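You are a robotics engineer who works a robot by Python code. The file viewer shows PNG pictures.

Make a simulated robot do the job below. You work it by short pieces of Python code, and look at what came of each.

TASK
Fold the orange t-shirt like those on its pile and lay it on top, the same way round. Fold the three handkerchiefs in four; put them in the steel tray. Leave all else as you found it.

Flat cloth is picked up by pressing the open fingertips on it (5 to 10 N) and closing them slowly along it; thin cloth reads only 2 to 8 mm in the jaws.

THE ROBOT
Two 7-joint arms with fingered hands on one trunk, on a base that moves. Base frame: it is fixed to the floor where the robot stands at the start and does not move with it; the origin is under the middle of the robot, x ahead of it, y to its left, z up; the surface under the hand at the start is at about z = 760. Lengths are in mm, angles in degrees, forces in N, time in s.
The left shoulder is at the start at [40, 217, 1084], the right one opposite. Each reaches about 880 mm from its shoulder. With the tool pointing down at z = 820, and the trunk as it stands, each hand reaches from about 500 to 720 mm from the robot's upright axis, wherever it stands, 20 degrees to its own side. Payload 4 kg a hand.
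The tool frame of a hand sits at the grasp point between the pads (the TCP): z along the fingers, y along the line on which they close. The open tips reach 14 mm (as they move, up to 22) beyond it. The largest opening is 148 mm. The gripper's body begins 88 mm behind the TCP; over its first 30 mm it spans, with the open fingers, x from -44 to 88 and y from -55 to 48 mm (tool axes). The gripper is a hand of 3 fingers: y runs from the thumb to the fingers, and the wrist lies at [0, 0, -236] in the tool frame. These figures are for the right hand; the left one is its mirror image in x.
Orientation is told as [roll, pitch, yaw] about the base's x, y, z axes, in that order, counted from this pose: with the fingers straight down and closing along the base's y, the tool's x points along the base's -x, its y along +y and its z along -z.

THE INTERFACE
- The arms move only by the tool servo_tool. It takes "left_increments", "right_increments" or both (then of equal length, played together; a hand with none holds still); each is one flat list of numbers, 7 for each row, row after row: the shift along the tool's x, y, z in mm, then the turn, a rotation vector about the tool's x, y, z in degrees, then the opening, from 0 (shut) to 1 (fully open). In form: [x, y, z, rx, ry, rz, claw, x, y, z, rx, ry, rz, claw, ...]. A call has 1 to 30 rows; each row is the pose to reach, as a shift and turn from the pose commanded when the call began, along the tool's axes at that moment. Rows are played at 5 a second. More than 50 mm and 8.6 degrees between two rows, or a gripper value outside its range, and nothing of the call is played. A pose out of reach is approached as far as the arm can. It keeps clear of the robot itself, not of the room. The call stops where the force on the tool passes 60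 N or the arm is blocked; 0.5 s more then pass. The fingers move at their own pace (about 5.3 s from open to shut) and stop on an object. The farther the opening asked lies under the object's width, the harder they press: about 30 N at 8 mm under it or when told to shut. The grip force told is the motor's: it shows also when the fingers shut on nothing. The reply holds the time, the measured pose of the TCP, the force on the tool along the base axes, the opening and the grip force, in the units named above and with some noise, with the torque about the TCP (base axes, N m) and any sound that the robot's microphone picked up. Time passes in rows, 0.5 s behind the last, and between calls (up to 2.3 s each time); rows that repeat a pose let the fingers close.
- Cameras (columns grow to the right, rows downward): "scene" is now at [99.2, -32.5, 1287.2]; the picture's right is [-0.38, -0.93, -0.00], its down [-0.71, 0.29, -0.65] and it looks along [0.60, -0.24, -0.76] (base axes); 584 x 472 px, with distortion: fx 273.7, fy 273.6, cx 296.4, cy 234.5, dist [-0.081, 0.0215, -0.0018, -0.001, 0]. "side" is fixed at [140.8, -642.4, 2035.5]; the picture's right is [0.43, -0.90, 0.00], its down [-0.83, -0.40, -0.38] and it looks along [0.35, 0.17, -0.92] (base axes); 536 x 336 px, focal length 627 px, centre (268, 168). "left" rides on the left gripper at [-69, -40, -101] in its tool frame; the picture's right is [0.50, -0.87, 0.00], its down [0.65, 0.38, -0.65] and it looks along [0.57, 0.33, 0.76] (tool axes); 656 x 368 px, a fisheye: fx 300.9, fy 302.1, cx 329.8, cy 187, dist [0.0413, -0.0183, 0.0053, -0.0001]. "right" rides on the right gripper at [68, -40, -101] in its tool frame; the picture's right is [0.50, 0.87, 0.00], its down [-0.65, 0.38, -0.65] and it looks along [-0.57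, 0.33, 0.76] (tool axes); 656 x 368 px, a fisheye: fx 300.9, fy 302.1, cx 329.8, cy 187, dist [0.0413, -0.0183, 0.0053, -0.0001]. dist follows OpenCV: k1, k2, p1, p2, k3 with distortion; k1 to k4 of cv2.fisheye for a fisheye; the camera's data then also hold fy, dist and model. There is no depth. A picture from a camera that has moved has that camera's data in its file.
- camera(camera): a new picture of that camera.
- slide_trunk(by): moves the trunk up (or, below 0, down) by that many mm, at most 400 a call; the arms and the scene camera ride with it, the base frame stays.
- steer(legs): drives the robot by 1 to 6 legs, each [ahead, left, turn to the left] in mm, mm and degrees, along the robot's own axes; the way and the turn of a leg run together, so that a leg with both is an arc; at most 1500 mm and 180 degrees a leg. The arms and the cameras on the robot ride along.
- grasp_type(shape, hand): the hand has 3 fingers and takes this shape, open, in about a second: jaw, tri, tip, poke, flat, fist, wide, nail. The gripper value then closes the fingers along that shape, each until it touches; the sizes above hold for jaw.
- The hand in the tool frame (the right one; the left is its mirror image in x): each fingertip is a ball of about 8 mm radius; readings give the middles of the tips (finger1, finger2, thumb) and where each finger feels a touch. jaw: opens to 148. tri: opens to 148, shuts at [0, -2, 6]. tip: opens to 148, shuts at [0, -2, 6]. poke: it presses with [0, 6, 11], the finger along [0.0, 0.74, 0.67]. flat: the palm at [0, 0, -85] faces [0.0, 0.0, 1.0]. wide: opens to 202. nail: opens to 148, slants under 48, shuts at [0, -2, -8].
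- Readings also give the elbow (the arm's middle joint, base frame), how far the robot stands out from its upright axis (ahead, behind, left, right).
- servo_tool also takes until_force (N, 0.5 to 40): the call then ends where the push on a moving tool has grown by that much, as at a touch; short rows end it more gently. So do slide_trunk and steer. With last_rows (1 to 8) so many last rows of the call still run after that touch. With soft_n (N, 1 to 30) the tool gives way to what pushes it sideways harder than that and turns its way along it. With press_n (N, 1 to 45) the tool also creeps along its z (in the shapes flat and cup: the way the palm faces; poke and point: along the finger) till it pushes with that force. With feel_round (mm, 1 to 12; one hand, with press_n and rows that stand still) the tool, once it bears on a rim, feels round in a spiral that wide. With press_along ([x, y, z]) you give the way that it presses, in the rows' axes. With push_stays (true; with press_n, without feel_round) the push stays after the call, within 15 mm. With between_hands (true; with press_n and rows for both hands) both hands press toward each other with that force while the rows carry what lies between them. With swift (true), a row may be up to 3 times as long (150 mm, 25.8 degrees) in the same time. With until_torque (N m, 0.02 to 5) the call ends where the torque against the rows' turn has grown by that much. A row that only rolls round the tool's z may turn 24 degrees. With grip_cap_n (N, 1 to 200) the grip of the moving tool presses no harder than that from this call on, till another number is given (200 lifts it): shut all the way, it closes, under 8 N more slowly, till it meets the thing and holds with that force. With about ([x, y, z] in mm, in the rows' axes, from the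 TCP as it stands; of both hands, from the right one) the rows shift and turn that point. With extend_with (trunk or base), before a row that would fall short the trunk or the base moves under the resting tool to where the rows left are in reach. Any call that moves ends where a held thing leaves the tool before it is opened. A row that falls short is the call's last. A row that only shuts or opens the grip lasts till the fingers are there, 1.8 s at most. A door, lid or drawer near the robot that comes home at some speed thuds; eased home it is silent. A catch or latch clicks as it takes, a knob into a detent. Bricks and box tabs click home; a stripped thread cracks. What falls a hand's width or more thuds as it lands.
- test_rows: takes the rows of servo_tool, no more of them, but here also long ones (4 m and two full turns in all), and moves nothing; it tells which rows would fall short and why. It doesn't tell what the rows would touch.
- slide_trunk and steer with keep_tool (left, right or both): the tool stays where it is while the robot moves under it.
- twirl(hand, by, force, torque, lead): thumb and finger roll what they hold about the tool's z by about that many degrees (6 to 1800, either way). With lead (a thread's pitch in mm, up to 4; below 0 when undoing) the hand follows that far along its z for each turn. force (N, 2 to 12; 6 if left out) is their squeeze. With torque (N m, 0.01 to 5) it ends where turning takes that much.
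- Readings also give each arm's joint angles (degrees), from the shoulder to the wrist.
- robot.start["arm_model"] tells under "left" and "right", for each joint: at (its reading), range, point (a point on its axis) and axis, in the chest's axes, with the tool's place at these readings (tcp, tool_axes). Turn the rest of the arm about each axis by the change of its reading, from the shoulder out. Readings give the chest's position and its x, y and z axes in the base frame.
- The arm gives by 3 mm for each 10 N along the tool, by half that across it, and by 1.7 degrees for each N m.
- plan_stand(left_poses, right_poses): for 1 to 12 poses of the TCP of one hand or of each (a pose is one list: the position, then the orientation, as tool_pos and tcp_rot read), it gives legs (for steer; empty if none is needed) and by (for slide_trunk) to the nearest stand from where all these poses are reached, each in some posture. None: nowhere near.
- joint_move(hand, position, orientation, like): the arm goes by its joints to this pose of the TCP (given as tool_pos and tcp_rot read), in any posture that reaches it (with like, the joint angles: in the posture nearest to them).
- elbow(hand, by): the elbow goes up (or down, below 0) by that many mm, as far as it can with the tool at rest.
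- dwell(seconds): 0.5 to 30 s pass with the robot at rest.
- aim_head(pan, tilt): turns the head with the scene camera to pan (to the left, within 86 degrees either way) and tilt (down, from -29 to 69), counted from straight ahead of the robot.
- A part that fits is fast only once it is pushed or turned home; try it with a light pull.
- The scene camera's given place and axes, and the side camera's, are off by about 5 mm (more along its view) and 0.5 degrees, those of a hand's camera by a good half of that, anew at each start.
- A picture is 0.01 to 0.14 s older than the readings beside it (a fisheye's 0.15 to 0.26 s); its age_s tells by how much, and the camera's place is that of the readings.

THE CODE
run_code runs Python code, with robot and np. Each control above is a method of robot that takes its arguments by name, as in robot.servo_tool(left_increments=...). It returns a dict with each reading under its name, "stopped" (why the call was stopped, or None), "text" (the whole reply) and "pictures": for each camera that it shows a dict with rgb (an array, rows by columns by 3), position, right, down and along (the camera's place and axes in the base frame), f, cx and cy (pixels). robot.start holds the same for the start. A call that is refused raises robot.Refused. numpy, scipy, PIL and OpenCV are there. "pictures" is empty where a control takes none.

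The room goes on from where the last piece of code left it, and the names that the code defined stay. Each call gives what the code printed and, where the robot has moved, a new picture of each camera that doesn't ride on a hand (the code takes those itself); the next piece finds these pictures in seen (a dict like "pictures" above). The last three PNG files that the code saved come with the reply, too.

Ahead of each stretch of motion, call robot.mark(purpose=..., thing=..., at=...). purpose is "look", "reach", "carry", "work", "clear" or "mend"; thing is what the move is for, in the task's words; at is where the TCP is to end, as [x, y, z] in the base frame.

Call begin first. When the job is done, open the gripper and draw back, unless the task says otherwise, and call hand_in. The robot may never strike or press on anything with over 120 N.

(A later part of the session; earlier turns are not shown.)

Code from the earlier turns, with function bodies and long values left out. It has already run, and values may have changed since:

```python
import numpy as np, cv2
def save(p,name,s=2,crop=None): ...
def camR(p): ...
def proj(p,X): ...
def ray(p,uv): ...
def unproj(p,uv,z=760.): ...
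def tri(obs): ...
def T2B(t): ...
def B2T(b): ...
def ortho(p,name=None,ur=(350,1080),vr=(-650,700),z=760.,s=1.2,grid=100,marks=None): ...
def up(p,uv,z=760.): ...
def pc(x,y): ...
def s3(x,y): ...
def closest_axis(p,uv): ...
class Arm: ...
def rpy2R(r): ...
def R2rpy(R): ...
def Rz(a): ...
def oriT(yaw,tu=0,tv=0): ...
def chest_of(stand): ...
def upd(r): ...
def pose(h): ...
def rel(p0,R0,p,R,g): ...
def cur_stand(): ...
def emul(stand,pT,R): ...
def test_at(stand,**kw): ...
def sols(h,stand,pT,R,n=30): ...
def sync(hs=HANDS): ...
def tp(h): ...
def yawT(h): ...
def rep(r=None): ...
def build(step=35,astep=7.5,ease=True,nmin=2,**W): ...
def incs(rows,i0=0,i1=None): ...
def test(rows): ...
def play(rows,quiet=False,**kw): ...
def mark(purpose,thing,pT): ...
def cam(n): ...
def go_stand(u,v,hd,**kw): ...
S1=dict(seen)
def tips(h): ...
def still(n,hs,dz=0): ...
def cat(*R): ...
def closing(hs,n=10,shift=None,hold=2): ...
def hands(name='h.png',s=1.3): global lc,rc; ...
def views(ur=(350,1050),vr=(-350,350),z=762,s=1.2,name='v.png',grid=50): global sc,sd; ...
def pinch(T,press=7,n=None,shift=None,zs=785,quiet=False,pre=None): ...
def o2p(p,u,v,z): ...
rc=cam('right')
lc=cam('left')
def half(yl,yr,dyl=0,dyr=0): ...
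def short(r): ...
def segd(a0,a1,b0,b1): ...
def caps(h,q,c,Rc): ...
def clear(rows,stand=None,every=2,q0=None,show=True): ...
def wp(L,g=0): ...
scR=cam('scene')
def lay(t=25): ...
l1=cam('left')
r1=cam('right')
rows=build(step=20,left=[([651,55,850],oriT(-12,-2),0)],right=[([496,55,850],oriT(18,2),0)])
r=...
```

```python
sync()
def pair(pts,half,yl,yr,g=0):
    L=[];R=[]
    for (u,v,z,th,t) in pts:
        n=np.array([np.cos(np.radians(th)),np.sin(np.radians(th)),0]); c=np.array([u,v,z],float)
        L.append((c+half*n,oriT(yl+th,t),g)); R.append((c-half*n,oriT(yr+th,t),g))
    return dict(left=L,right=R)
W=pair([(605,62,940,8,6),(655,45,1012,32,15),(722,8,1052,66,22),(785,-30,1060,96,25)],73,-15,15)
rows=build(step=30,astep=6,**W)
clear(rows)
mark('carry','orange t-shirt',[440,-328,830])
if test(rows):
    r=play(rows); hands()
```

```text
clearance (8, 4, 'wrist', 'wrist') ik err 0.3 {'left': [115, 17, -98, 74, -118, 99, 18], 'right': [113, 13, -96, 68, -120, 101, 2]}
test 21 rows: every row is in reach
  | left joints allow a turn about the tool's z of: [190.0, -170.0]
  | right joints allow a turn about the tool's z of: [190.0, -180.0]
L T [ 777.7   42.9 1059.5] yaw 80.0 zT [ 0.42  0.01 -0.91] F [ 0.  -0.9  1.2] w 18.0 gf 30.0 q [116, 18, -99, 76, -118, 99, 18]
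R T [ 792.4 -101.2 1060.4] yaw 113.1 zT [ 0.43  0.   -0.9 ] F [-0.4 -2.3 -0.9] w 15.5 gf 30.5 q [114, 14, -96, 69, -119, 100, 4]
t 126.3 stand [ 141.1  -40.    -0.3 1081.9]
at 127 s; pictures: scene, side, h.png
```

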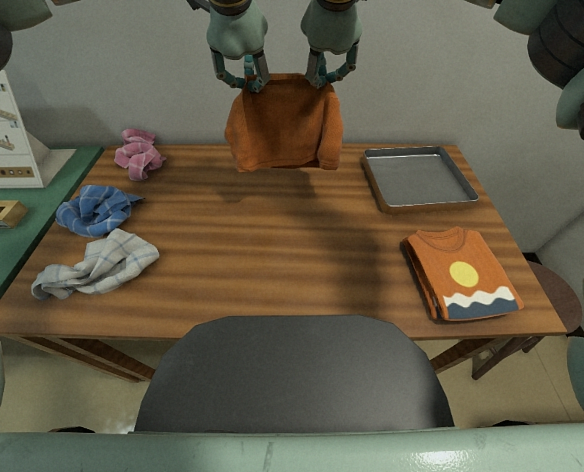

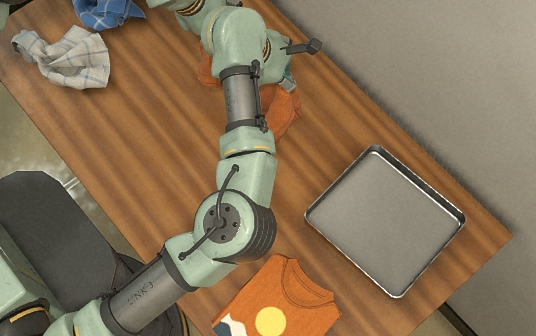

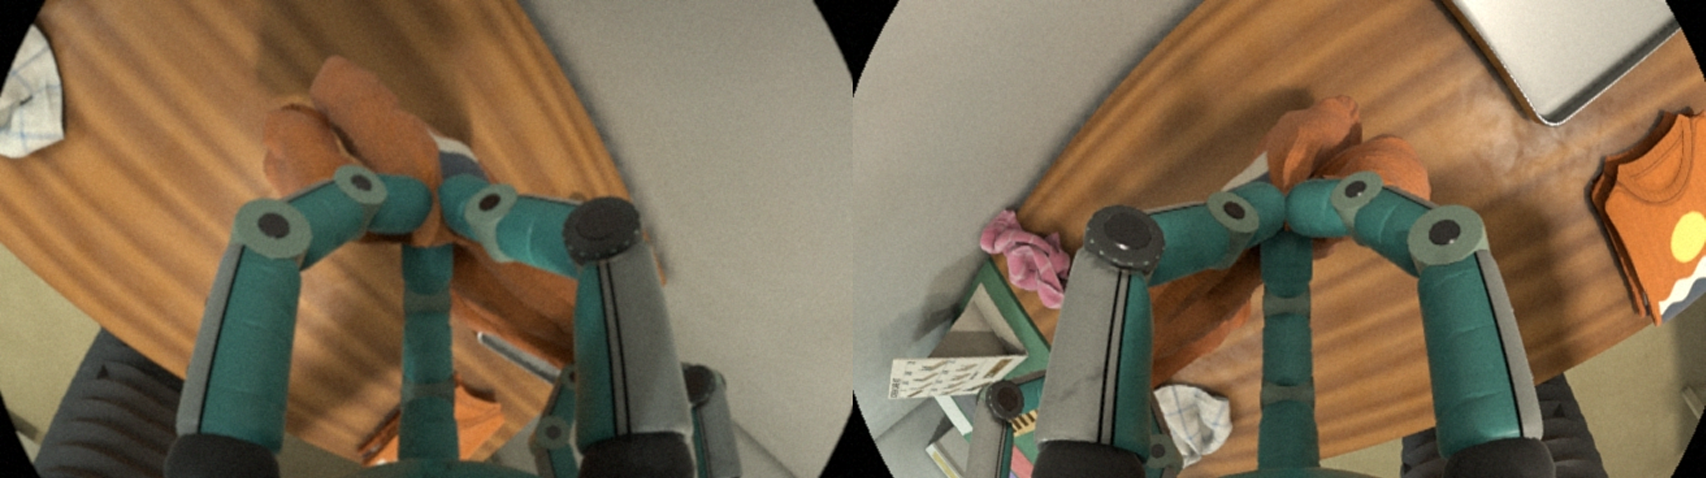

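```python
sc=cam('scene'); sd=cam('side'); S2=sc; R2=rc; L2=lc
save(sc,'a.png',6,(200,40,370,190))
def upl(p,uv,u):
    d=B2T(ray(p,uv)); o=B2T(p['position']); return (o+d*((u-o[0])/d[:,0])[:,None]).round()
print(upl(sc,[[240,172],[338,170],[226,135],[343,135],[290,168]],750))
save(np.hstack([lc['rgb'][0:220,170:420],rc['rgb'][0:220,240:490]]),'b.png',3)
```

```text
[[ 750.   92.  865.]
 [ 750. -138.  871.]
 [ 750.  106.  963.]
 [ 750. -138.  963.]
 [ 750.  -26.  876.]]
at 127 s; pictures: a.png, b.png
```

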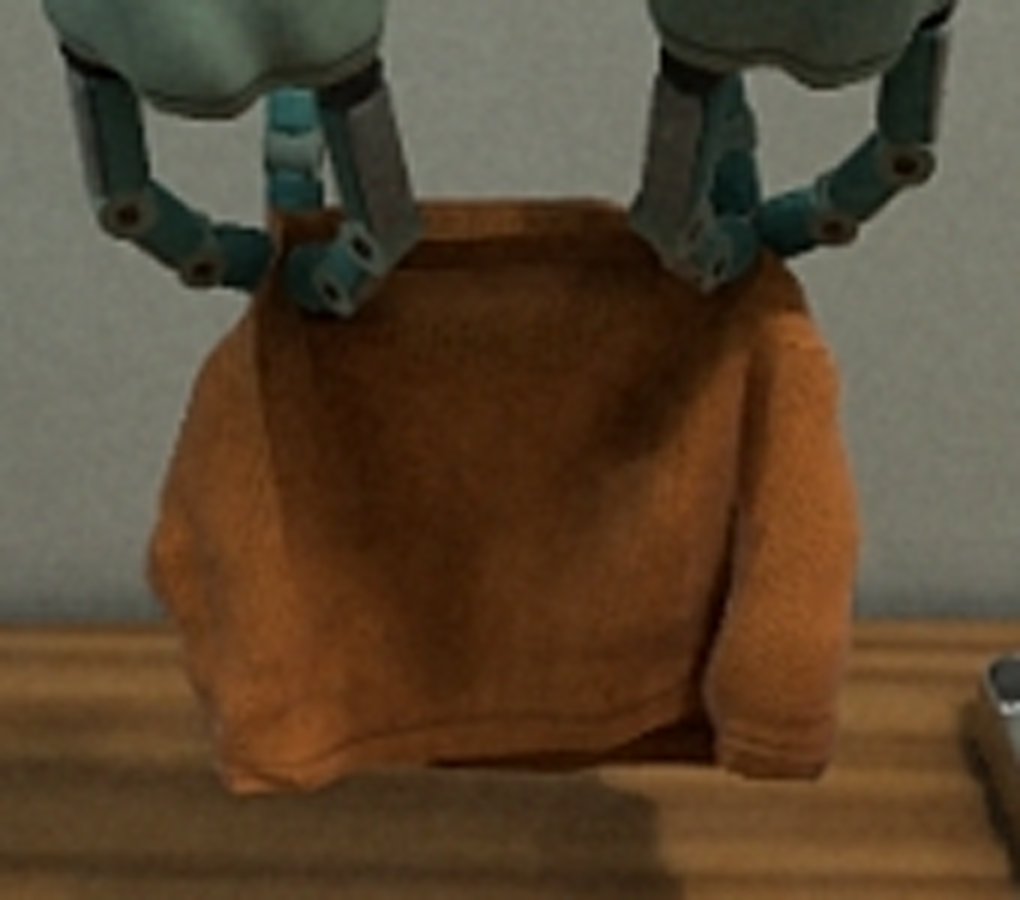

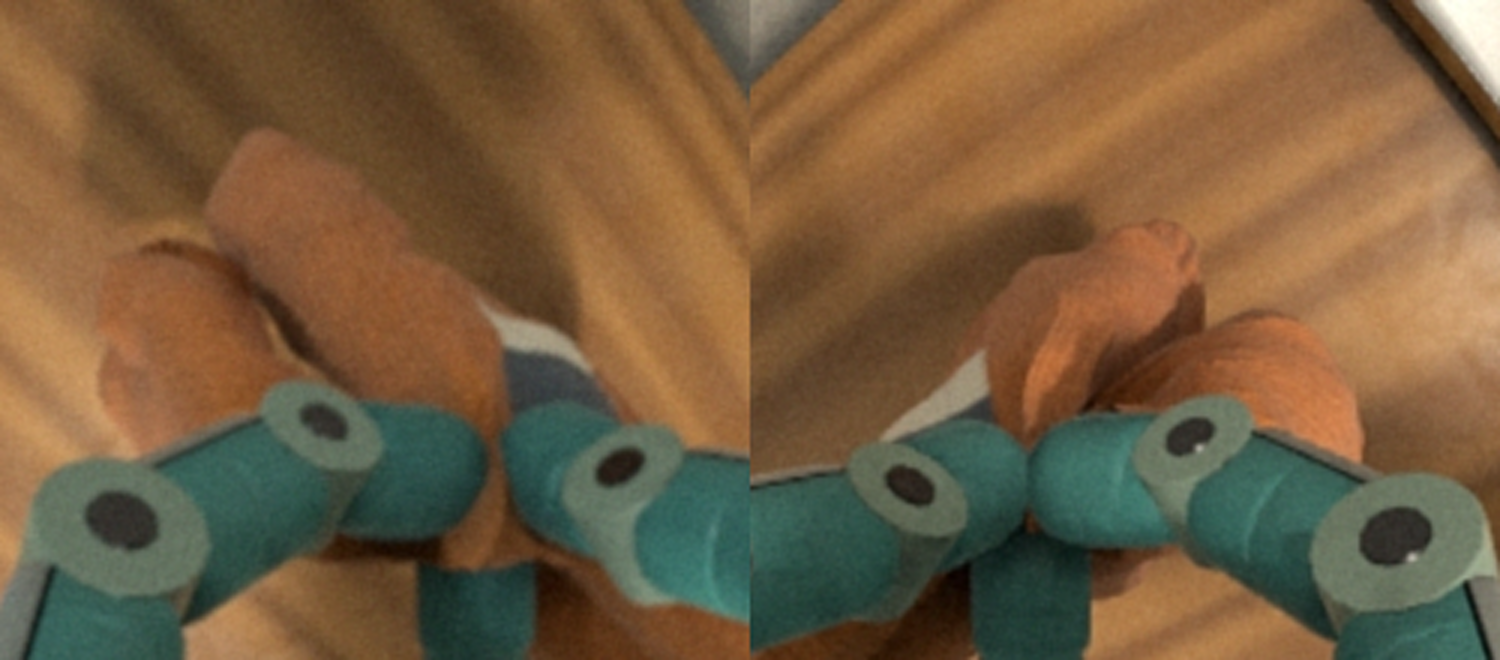

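```python
mark('mend','orange t-shirt',[562,-27,790])
st=(-10,-100,0,1082)
W=pair([(500,-100,1020,93,18),(352,-100,965,90,8),(420,-100,922,90,2),(500,-100,858,90,-3),(562,-100,792,90,-8)],73,-15,15)
print(short(test_at(st,**{h:[(a,b) for a,b,g in W[h]] for h in W})))
```

```text
every row is in reach
at 127 s; pictures: scene, side
```

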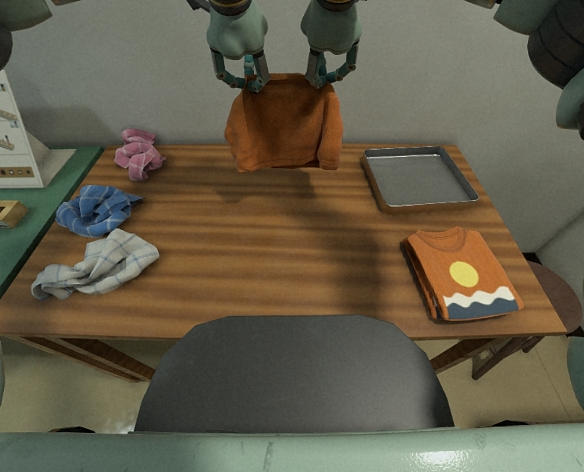

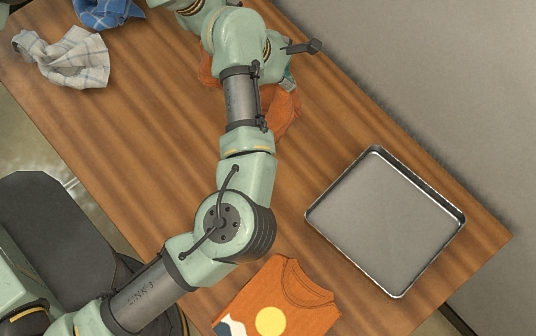

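```python
go_stand(-10,-100,0)
W=pair([(480,-100,1032,93,18),(368,-100,1000,90,10),(350,-100,950,90,6),(420,-100,922,90,2),(500,-100,858,90,-3),(562,-100,794,90,-8)],73,-15,15)
rows=build(step=28,**W); clear(rows)
if test(rows):
    r=play(rows); hands(); views(ur=(300,700),vr=(-300,100),s=2)
```

```text
L T [ 626.3  -13.5 1059.4] yaw 80.4 zT [ 0.42  0.01 -0.91] F [ 0.3 -0.3  1.6] w 18.0 gf 30.7 q [116, 18, -99, 76, -118, 99, 18]
R T [ 642.2 -157.5 1060.2] yaw 113.5 zT [ 0.42  0.01 -0.91] F [ 0.6 -2.5 -0.9] w 15.5 gf 29.7 q [114, 14, -96, 69, -119, 100, 4]
t 129.4 stand [  -9.4 -100.7    0.3 1081.9]
clearance (8, 0, 'wrist', 'wrist') ik err 0.4 {'left': [91, 10, -105, 60, -106, 100, 2], 'right': [90, 12, -102, 62, -110, 102, 2]}
test 24 rows: every row is in reach
  | left joints allow a turn about the tool's z of: [170.0, -190.0]
  | right joints allow a turn about the tool's z of: [190.0, -170.0]
L T [561.7 -26.5 793.9] yaw 74.7 zT [-0.14 -0.   -0.99] F [-1.1 -0.3 -0.2] w 17.8 gf 30.0 q [92, 11, -105, 62, -106, 100, 3]
R T [ 561.8 -173.4  794.2] yaw 105.3 zT [-0.14  0.01 -0.99] F [ 0.2  1.1 -0.1] w 15.4 gf 30.1 q [91, 13, -102, 63, -109, 101, 3]
t 135.2 stand [  -9.4 -100.6    0.3 1081.9]
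at 135 s; pictures: scene, side, h.png, v.png
```

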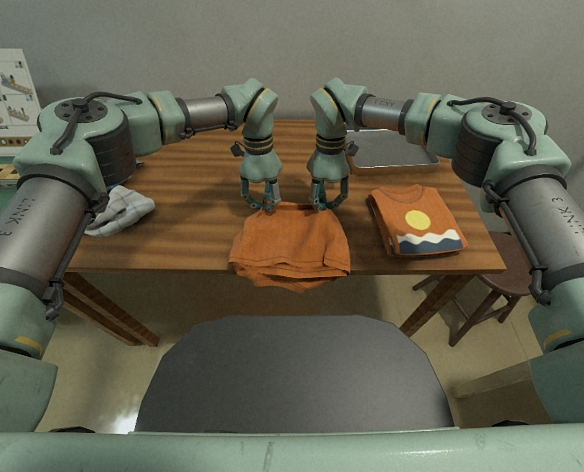

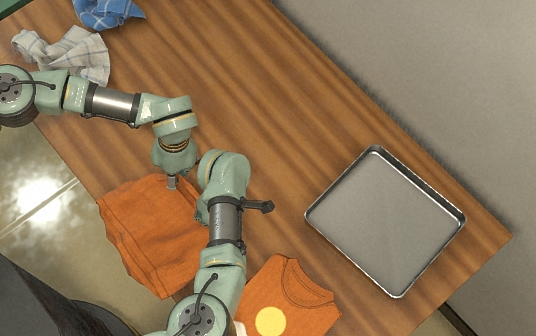

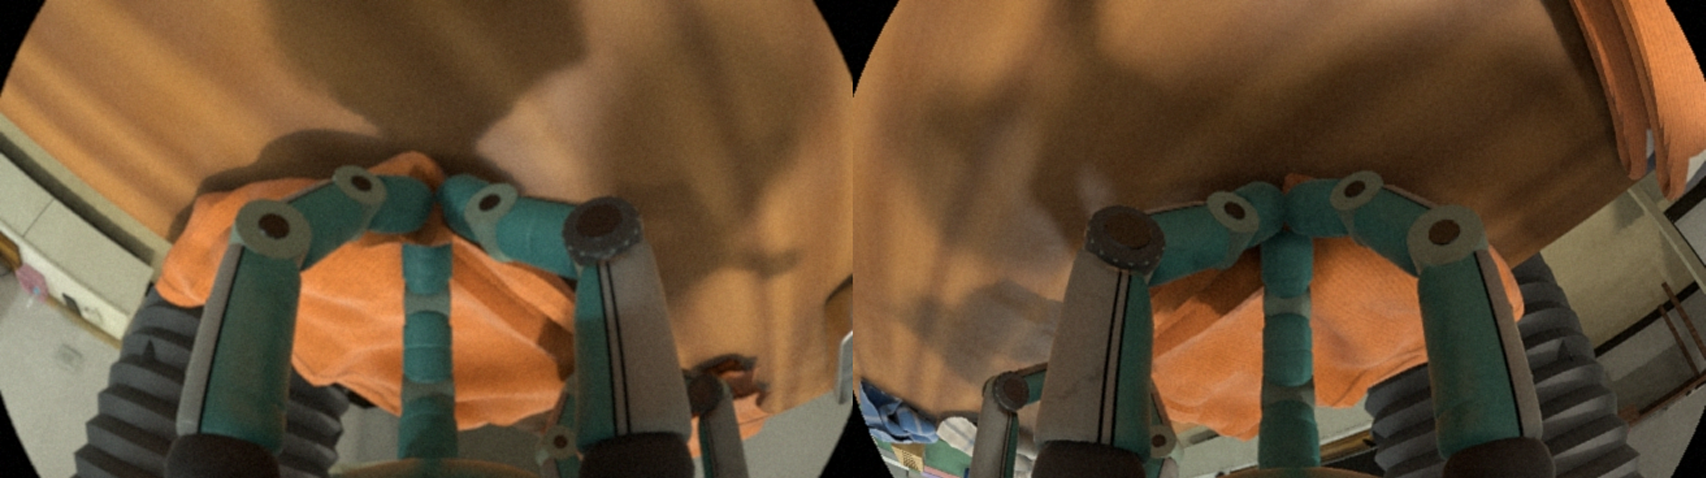

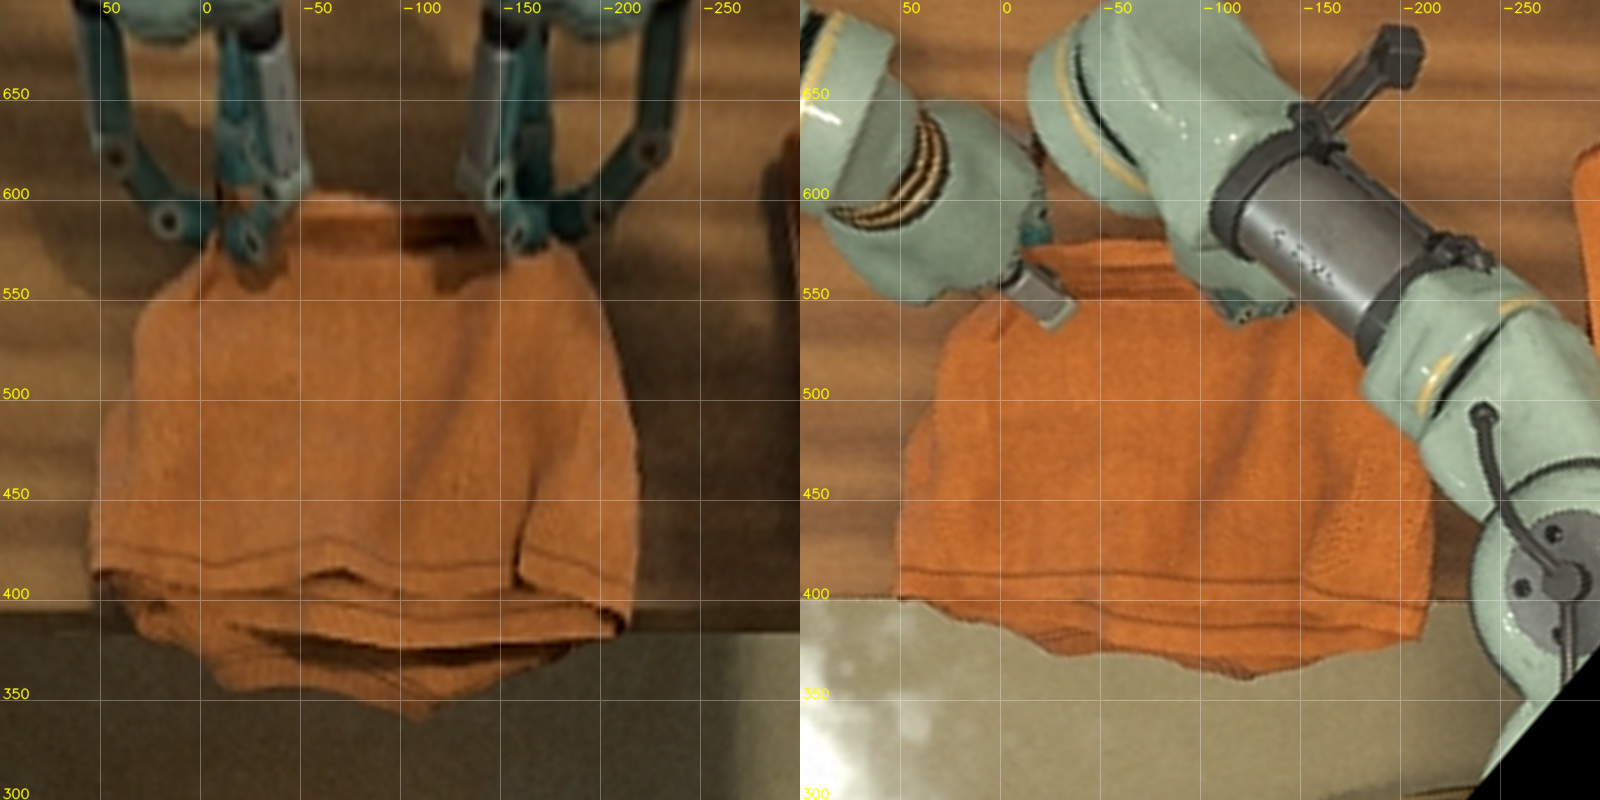

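```python
mark('mend','orange t-shirt',[590,8,790])
W=pair([(590,-65,790,90,-8)],73,-15,15)
r=play(build(step=16,**W),quiet=True)
mark('mend','orange t-shirt',[455,45,812])
rows=build(step=28,left=[([594,8,793],oriT(75,-8),0.18),([590,12,830],oriT(80,-4),0.2),([462,40,835],oriT(90),0.2)],
           right=[([594,-138,793],oriT(105,-8),0.18),([590,-142,830],oriT(100,-4),0.2),([450,-170,835],oriT(90),0.2)])
if test(rows):
    r=play(rows); hands()
    a=ortho(lc,None,ur=(360,560),vr=(-40,140),z=778,s=3.5,grid=25,marks=tips('left'))
    b=ortho(rc,None,ur=(360,560),vr=(-270,-90),z=778,s=3.5,grid=25,marks=tips('right'))
    save(np.hstack([a,b]),'a.png',1); views(ur=(300,700),vr=(-280,140),s=1.9)
```

```text
test 13 rows: every row is in reach
  | left joints allow a turn about the tool's z of: [220.0, -160.0]
  | right joints allow a turn about the tool's z of: [150.0, -230.0]
L T [461.7  40.5 835. ] yaw 89.9 zT [ 0. -0. -1.] F [-0.2 -0.3 -0.1] w 27.8 gf 0.0 q [98, 33, -102, 107, -116, 96, 43]
R T [ 449.9 -169.7  835. ] yaw 90.1 zT [ 0.  0. -1.] F [ 0.5 -0.6 -0.4] w 29.8 gf 0.1 q [94, 24, -97, 106, -120, 101, 50]
t 141.0 stand [  -9.4 -100.7    0.3 1081.8]
at 141 s; pictures: scene, side, h.png, a.png, v.png
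```

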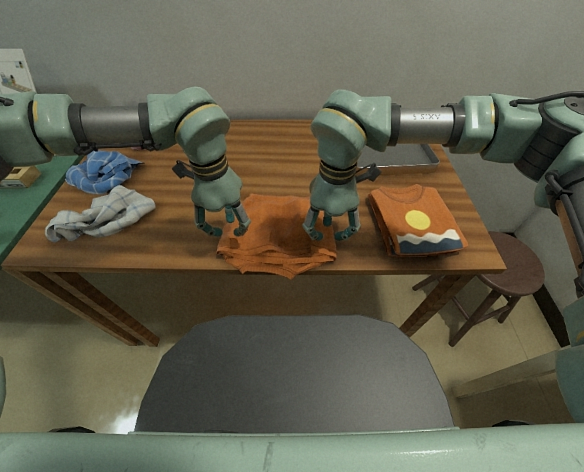

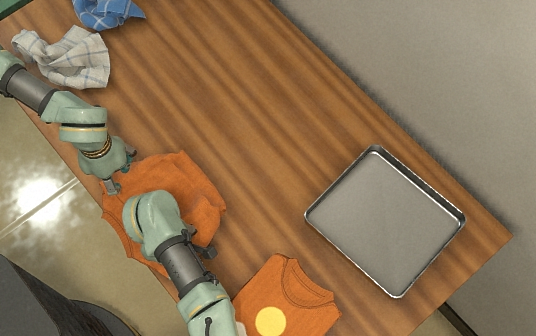

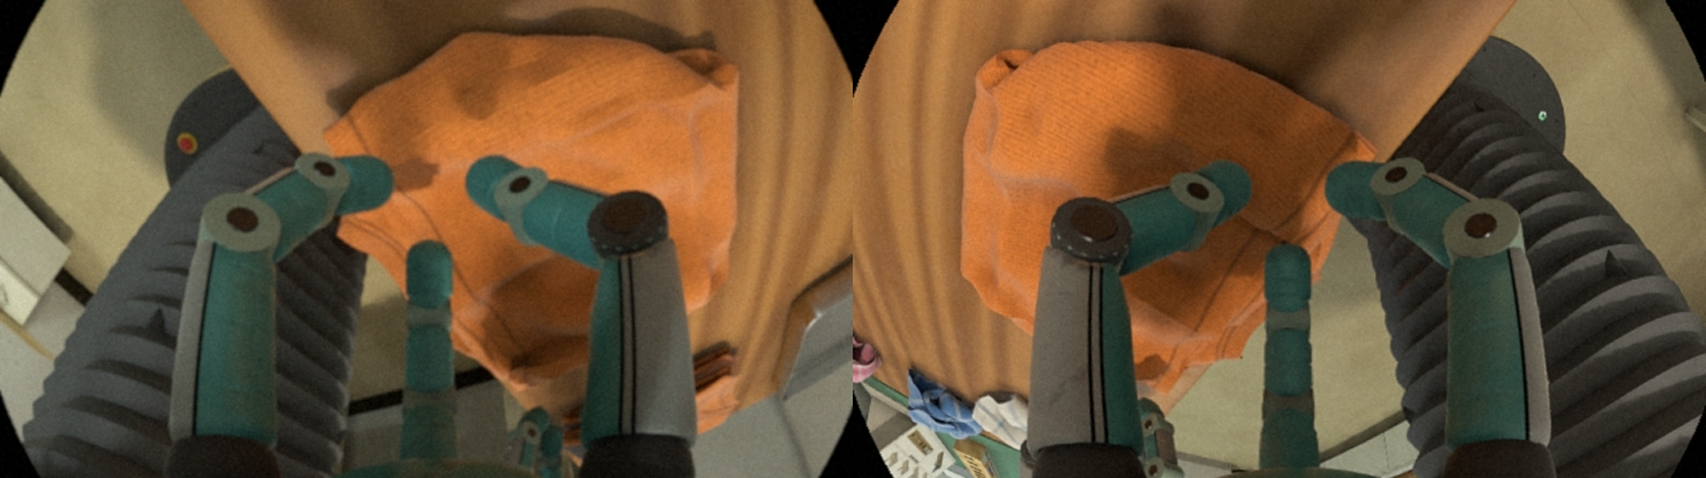

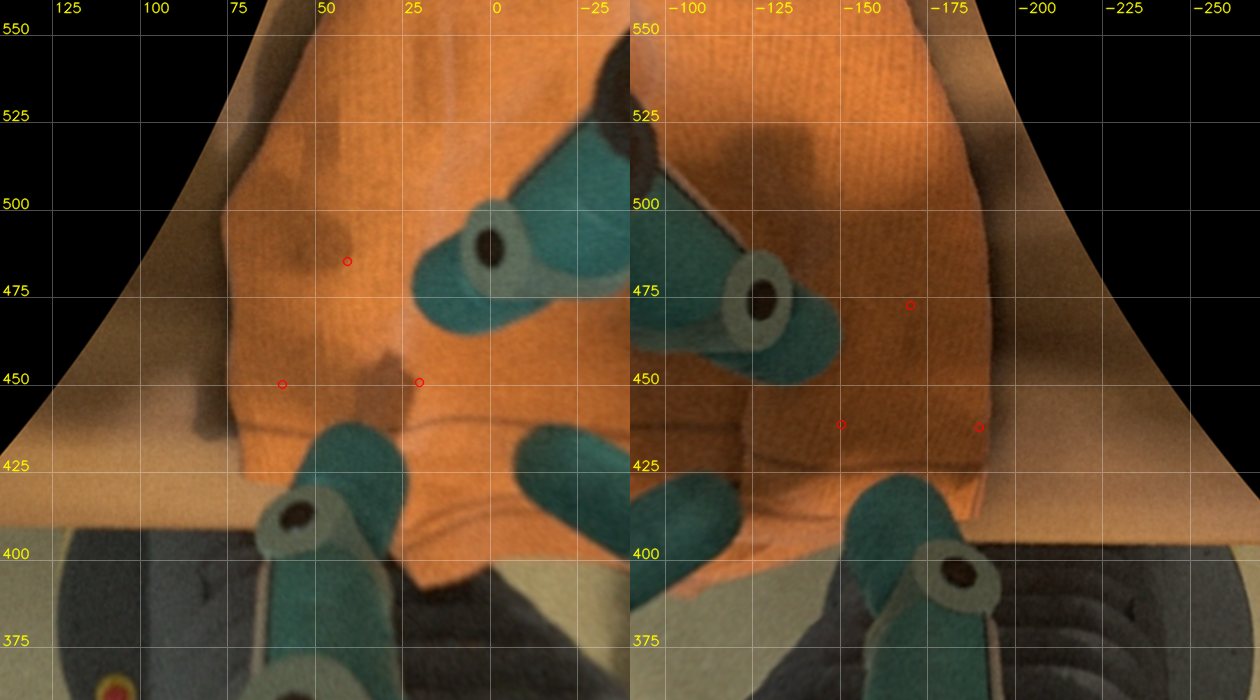

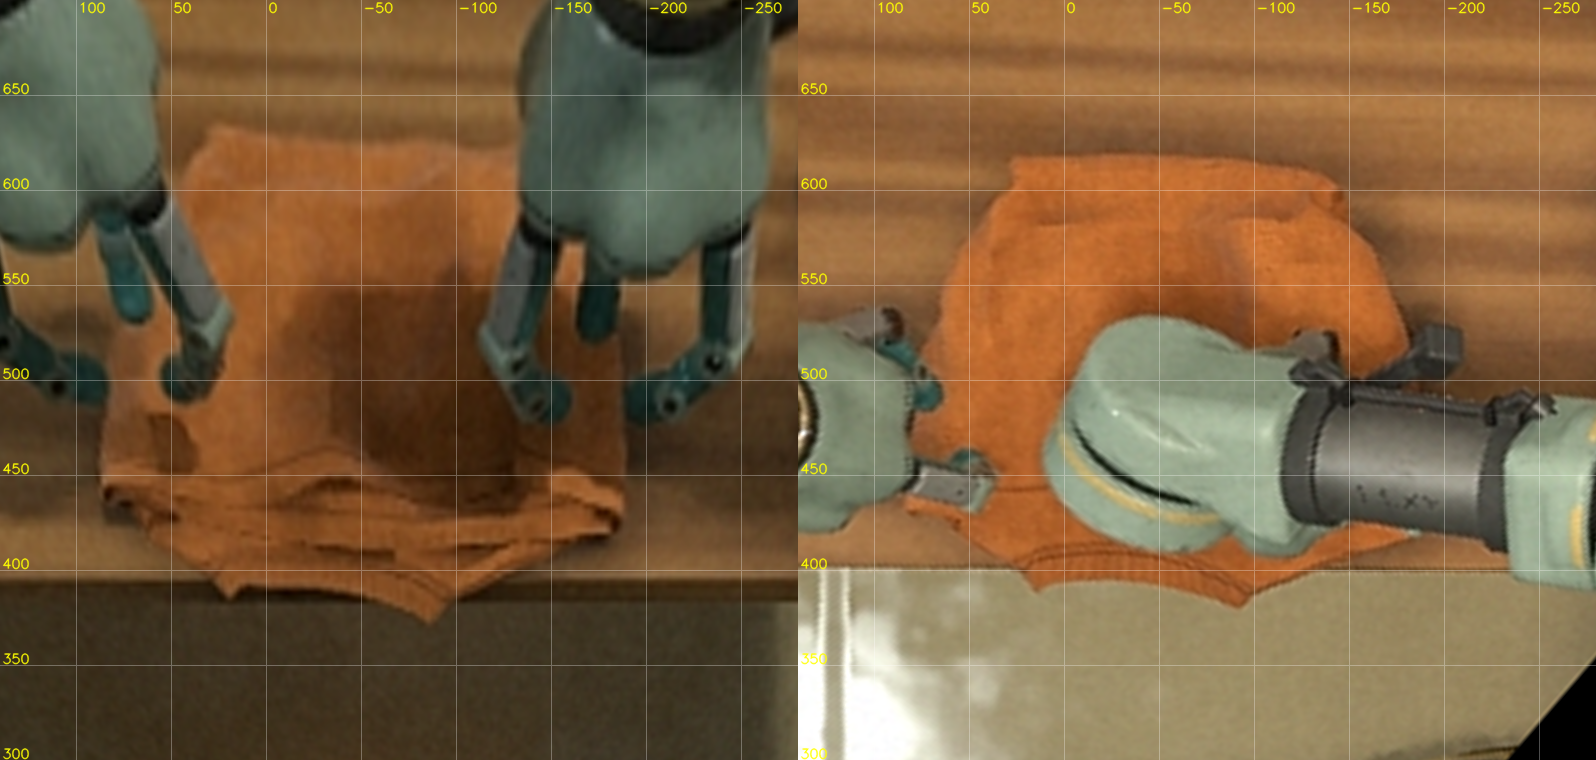

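```python
r=pinch({'left':(446,53,90,792),'right':(436,-167,90,792)},press=4,pre={'left':[([448,52,815],oriT(90),0.2)],'right':[([438,-167,815],oriT(90),0.2)]},shift={'left':(0,-6,0),'right':(0,6,0)},quiet=True)
rep(r)
mark('mend','orange t-shirt',[520,42,860])
rows=build(step=22,left=[([515,42,858],oriT(90),0)],right=[([505,-160,858],oriT(90),0)])
r=play(rows); hands()
```

```text
| left joints allow a turn about the tool's z of: [220.0, -150.0]
  | right joints allow a turn about the tool's z of: [140.0, -230.0]
L T [445.6  47.6 783.8] yaw 89.9 zT [ 0. -0. -1.] F [-0.4  1.   0.8] w 18.5 gf 30.3 q [92, 35, -104, 110, -121, 92, 48]
R T [ 436.  -160.7  778.9] yaw 90.1 zT [ 0.  0. -1.] F [ 0.8 -1.8  2.4] w 19.8 gf 30.3 q [88, 23, -99, 107, -125, 97, 55]
t 145.5 stand [  -9.4 -100.7    0.3 1081.8]
  | left joints allow a turn about the tool's z of: [200.0, -170.0]
  | right joints allow a turn about the tool's z of: [160.0, -210.0]
L T [514.8  41.6 858.1] yaw 89.9 zT [-0.    0.01 -1.  ] F [-0.1 -0.4 -0.1] w 18.5 gf 29.4 q [100, 29, -103, 93, -112, 98, 32]
R T [ 504.9 -159.6  858.3] yaw 90.1 zT [-0.  0. -1.] F [ 0.4 -0.4 -1.3] w 19.7 gf 30.0 q [96, 20, -97, 91, -116, 102, 39]
t 147.5 stand [  -9.4 -100.6    0.3 1081.8]
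at 148 s; pictures: scene, side, h.png
```

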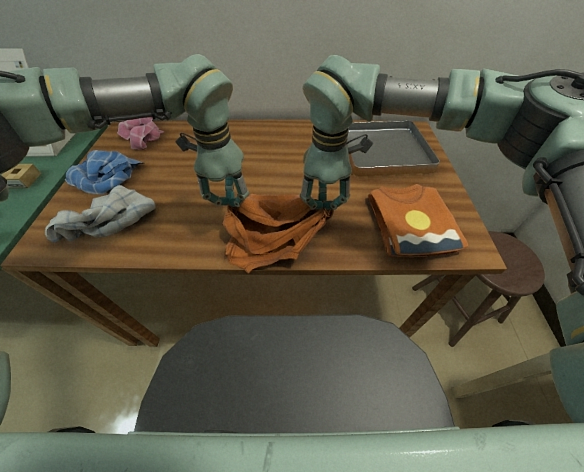

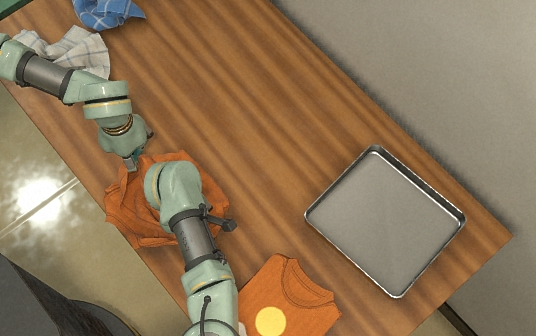

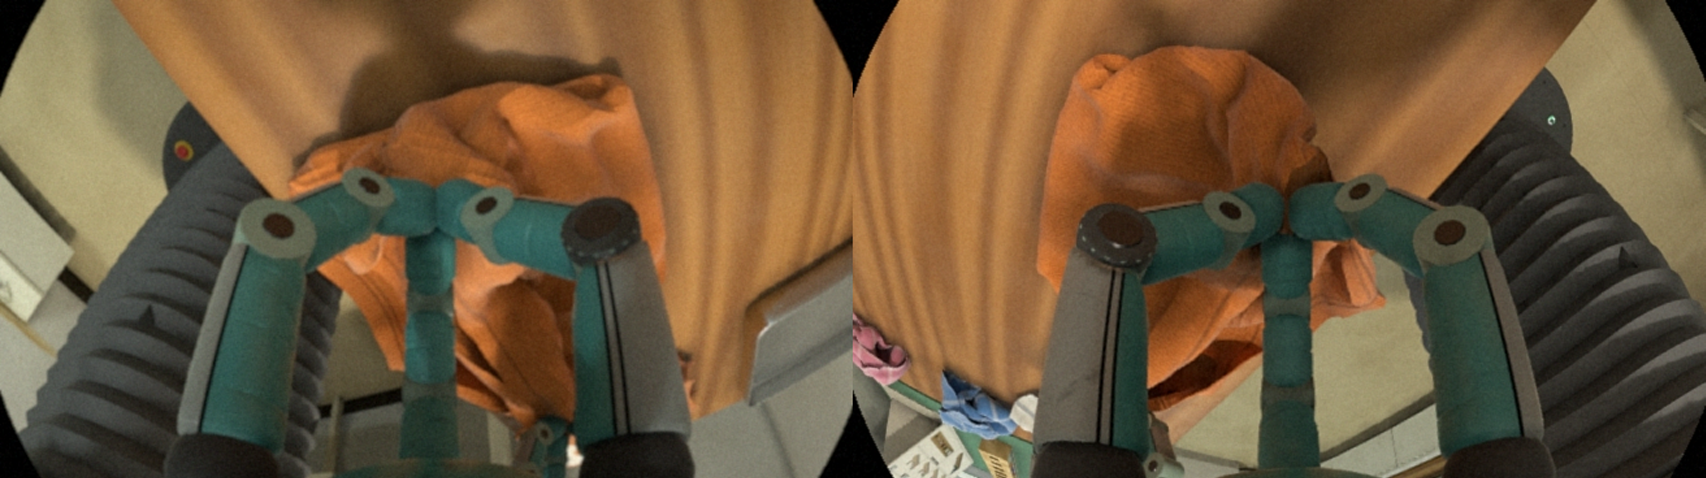

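```python
sc=cam('scene'); sd=cam('side')
save(sc,'a.png',8,(195,165,365,285)); save(sd,'b.png',6,(90,130,250,270))
```

```text
at 151 s; pictures: a.png, b.png
```

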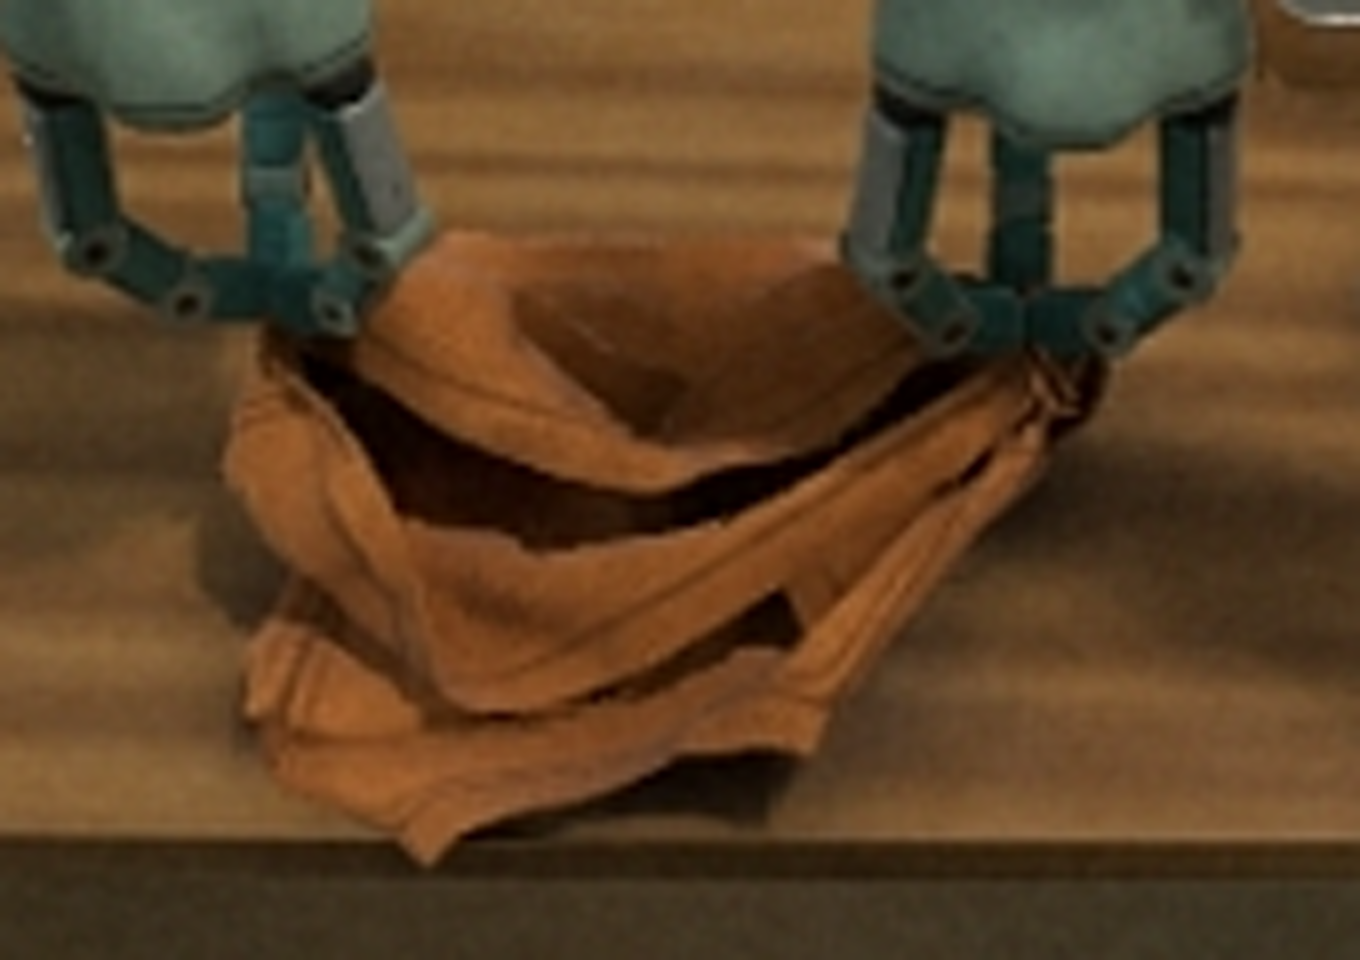

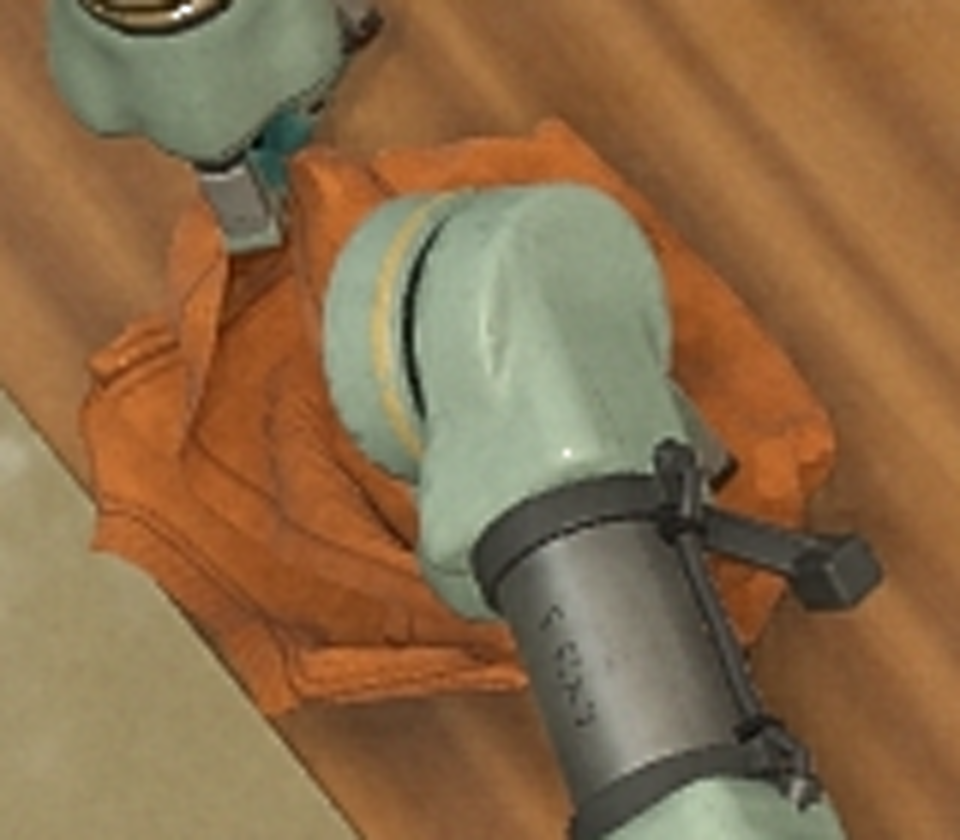

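```python
mark('mend','orange t-shirt',[432,-166,790])
rows=build(step=20,left=[([503,34,848],oriT(90),0),([503,34,848],oriT(90),0),([503,34,848],oriT(90),0)],
           right=[([430,-166,788],oriT(90),0),([430,-166,791],oriT(90),0.18),([445,-175,838],oriT(90),0.18)])
r=play(rows); hands(); sc=cam('scene'); sd=cam('side')
save(sc,'a.png',8,(195,165,365,295))
ortho(rc,'b.png',ur=(370,570),vr=(-240,-20),z=785,s=4,grid=25,marks=tips('right'))
```

```text
| left joints allow a turn about the tool's z of: [210.0, -160.0]
  | right joints allow a turn about the tool's z of: [150.0, -230.0]
L T [503.5  33.4 847.5] yaw 89.9 zT [-0.    0.01 -1.  ] F [0.4 1.3 0.8] w 18.4 gf 29.6 q [99, 29, -103, 96, -113, 98, 36]
R T [ 445.2 -175.   838.1] yaw 90.0 zT [ 0.  0. -1.] F [ 0.7 -0.6 -0.7] w 27.6 gf 0.1 q [94, 25, -97, 107, -119, 101, 51]
t 154.0 stand [  -9.4 -100.6    0.3 1081.8]
at 154 s; pictures: scene, side, h.png, a.png, b.png
```

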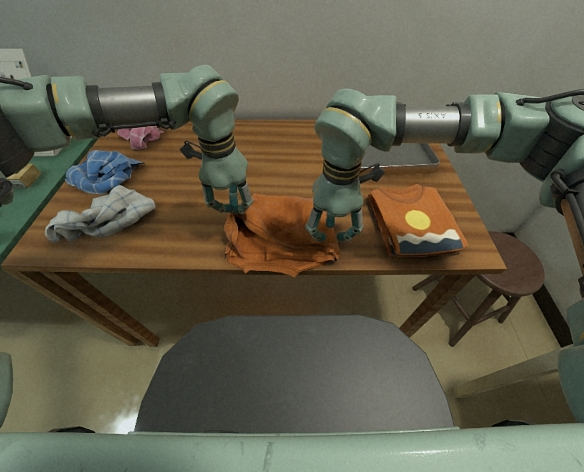

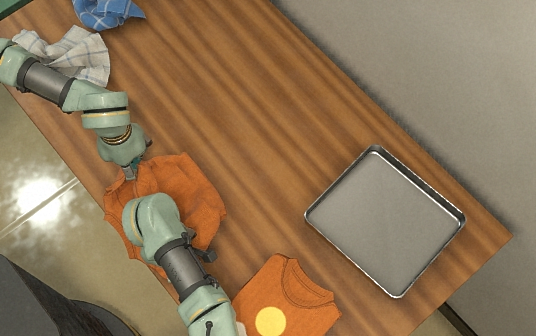

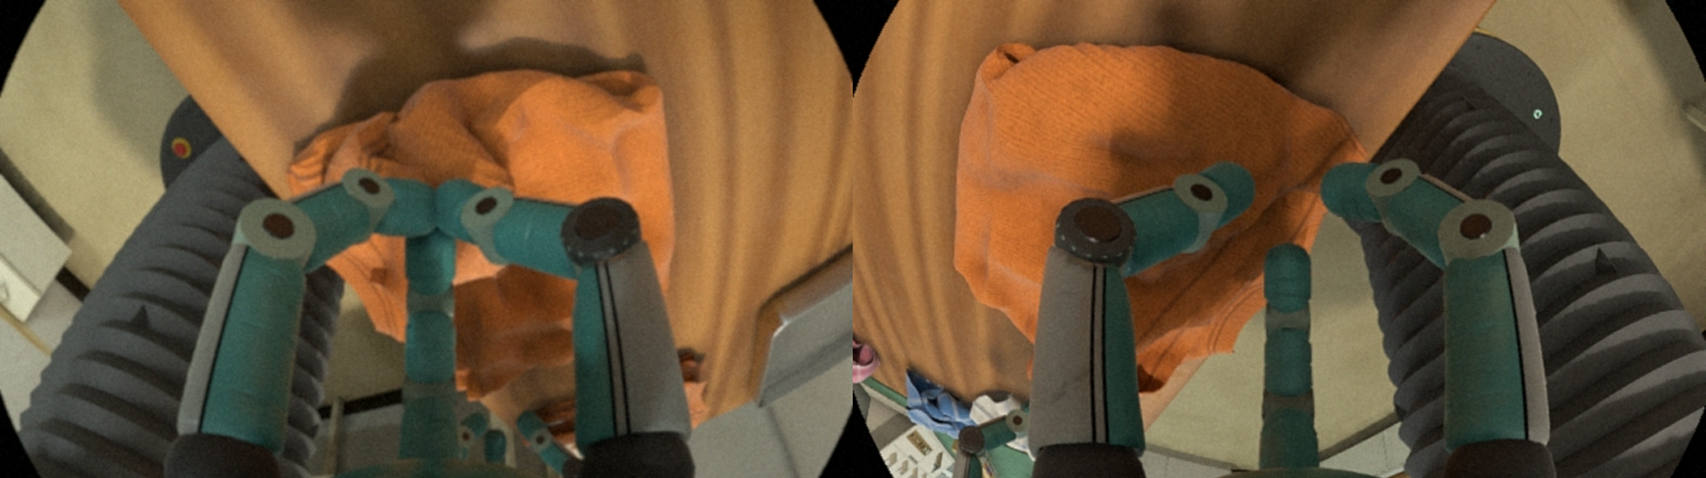

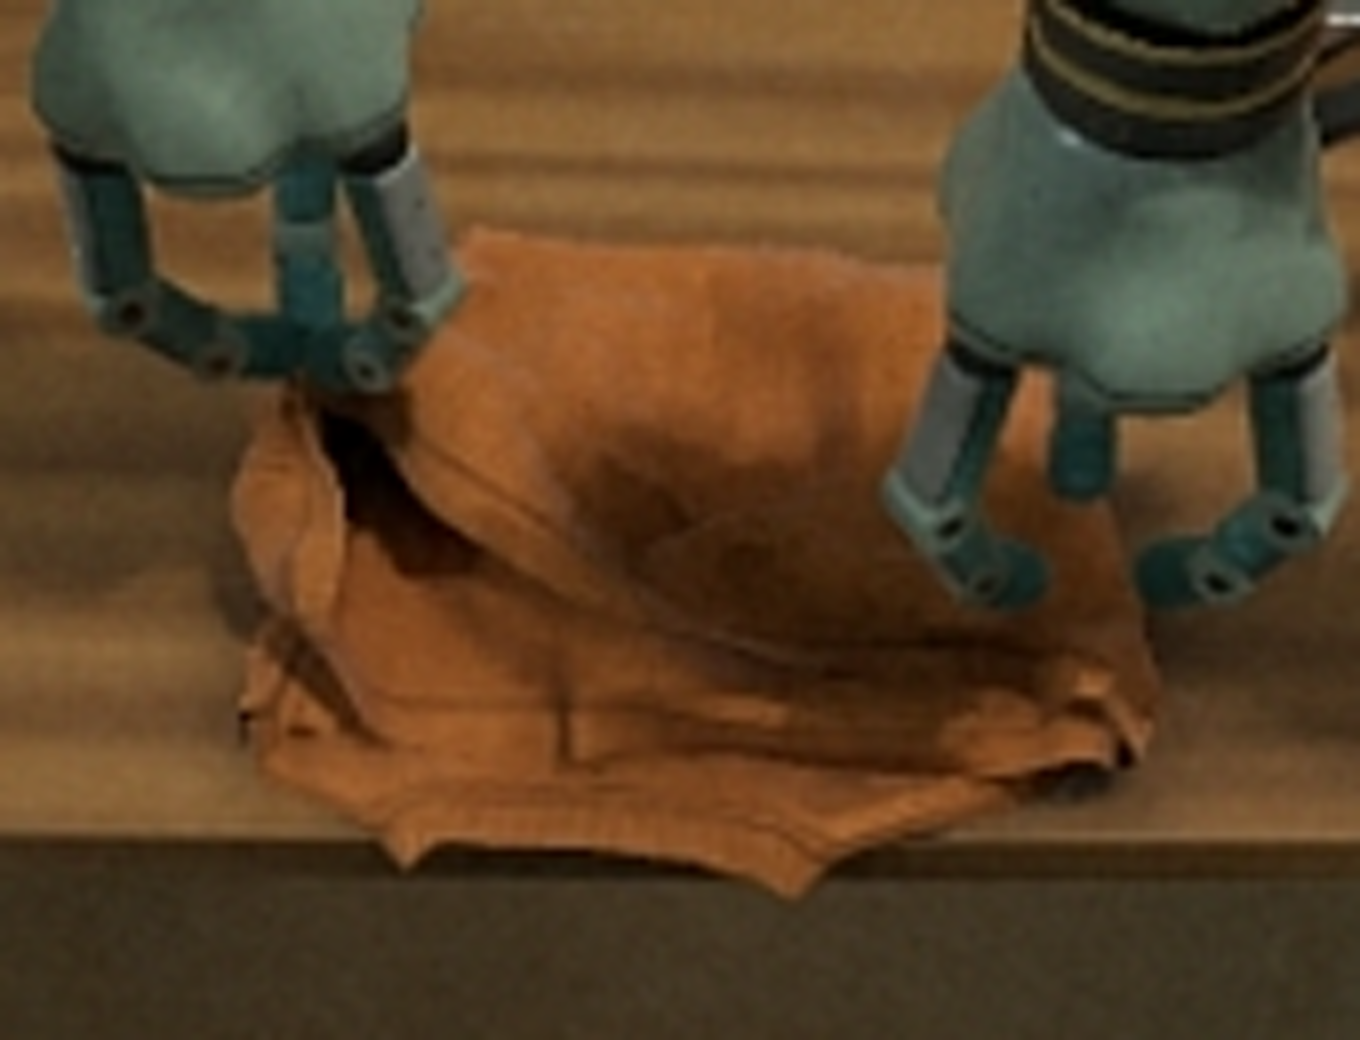

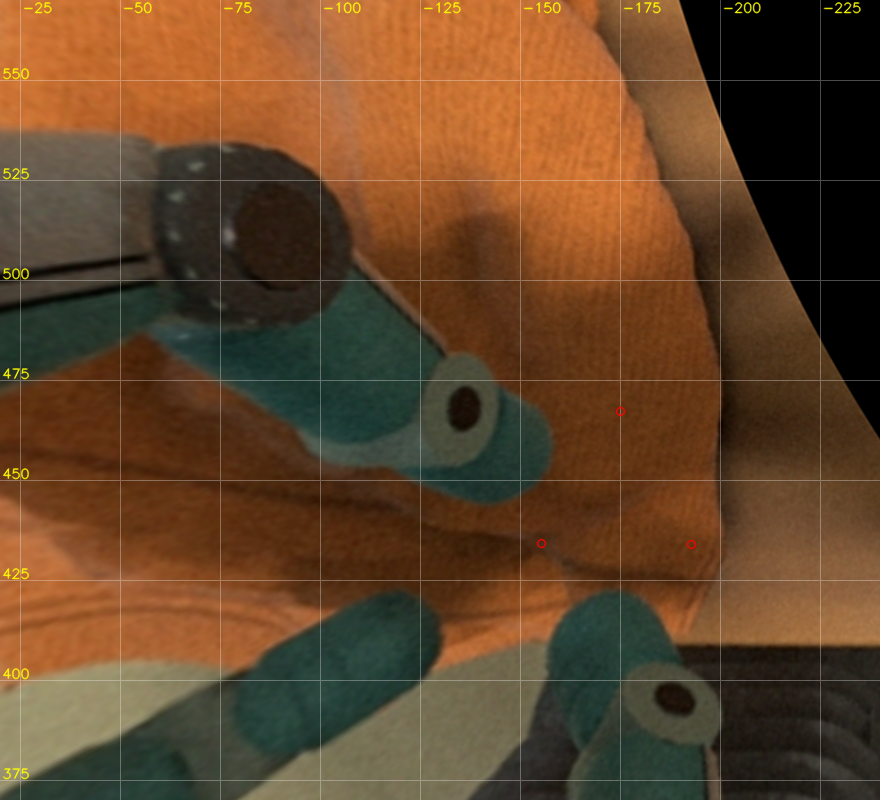

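```python
mark('mend','orange t-shirt',[447,-165,787])
r=play(cat(build(step=16,right=[([447,-165,787],oriT(90),0.18)])),quiet=True)
r=play(closing(['right'],5,hold=1))
mark('mend','orange t-shirt',[520,-165,865])
rows=build(step=22,left=[([528,42,868],oriT(90),0)],right=[([520,-168,868],oriT(90),0)])
r=play(rows); hands(); sc=cam('scene'); save(sc,'a.png',7,(195,165,365,295))
```

```text
| left_mean force: [0.71, 0.89, 0.75]
  | right_mean force: [0.19, -0.74, 0.1]
  | right joints allow a turn about the tool's z of: [150.0, -230.0]
L T [503.5  33.4 847.6] yaw 89.9 zT [-0.    0.01 -1.  ] F [0.3 0.9 0.8] w 18.2 gf 29.9 q [99, 29, -103, 96, -113, 98, 36]
R T [ 447.3 -165.1  787.6] yaw 90.1 zT [-0.  0. -1.] F [ 0.7 -0.7  0.1] w 19.7 gf 29.9 q [89, 24, -99, 105, -123, 97, 53]
t 157.4 stand [  -9.4 -100.7    0.3 1081.8]
  | left joints allow a turn about the tool's z of: [200.0, -170.0]
  | right joints allow a turn about the tool's z of: [160.0, -210.0]
L T [528.4  41.9 867.5] yaw 89.9 zT [-0.    0.01 -1.  ] F [-0.8  1.  -0.3] w 18.2 gf 29.8 q [101, 28, -103, 89, -111, 99, 29]
R T [ 519.7 -168.1  868.2] yaw 90.1 zT [-0.  0. -1.] F [ 0.4 -0.4 -0.8] w 19.4 gf 30.4 q [98, 20, -98, 88, -115, 103, 35]
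t 159.6 stand [  -9.4 -100.6    0.3 1081.8]
at 160 s; pictures: scene, side, h.png, a.png
```

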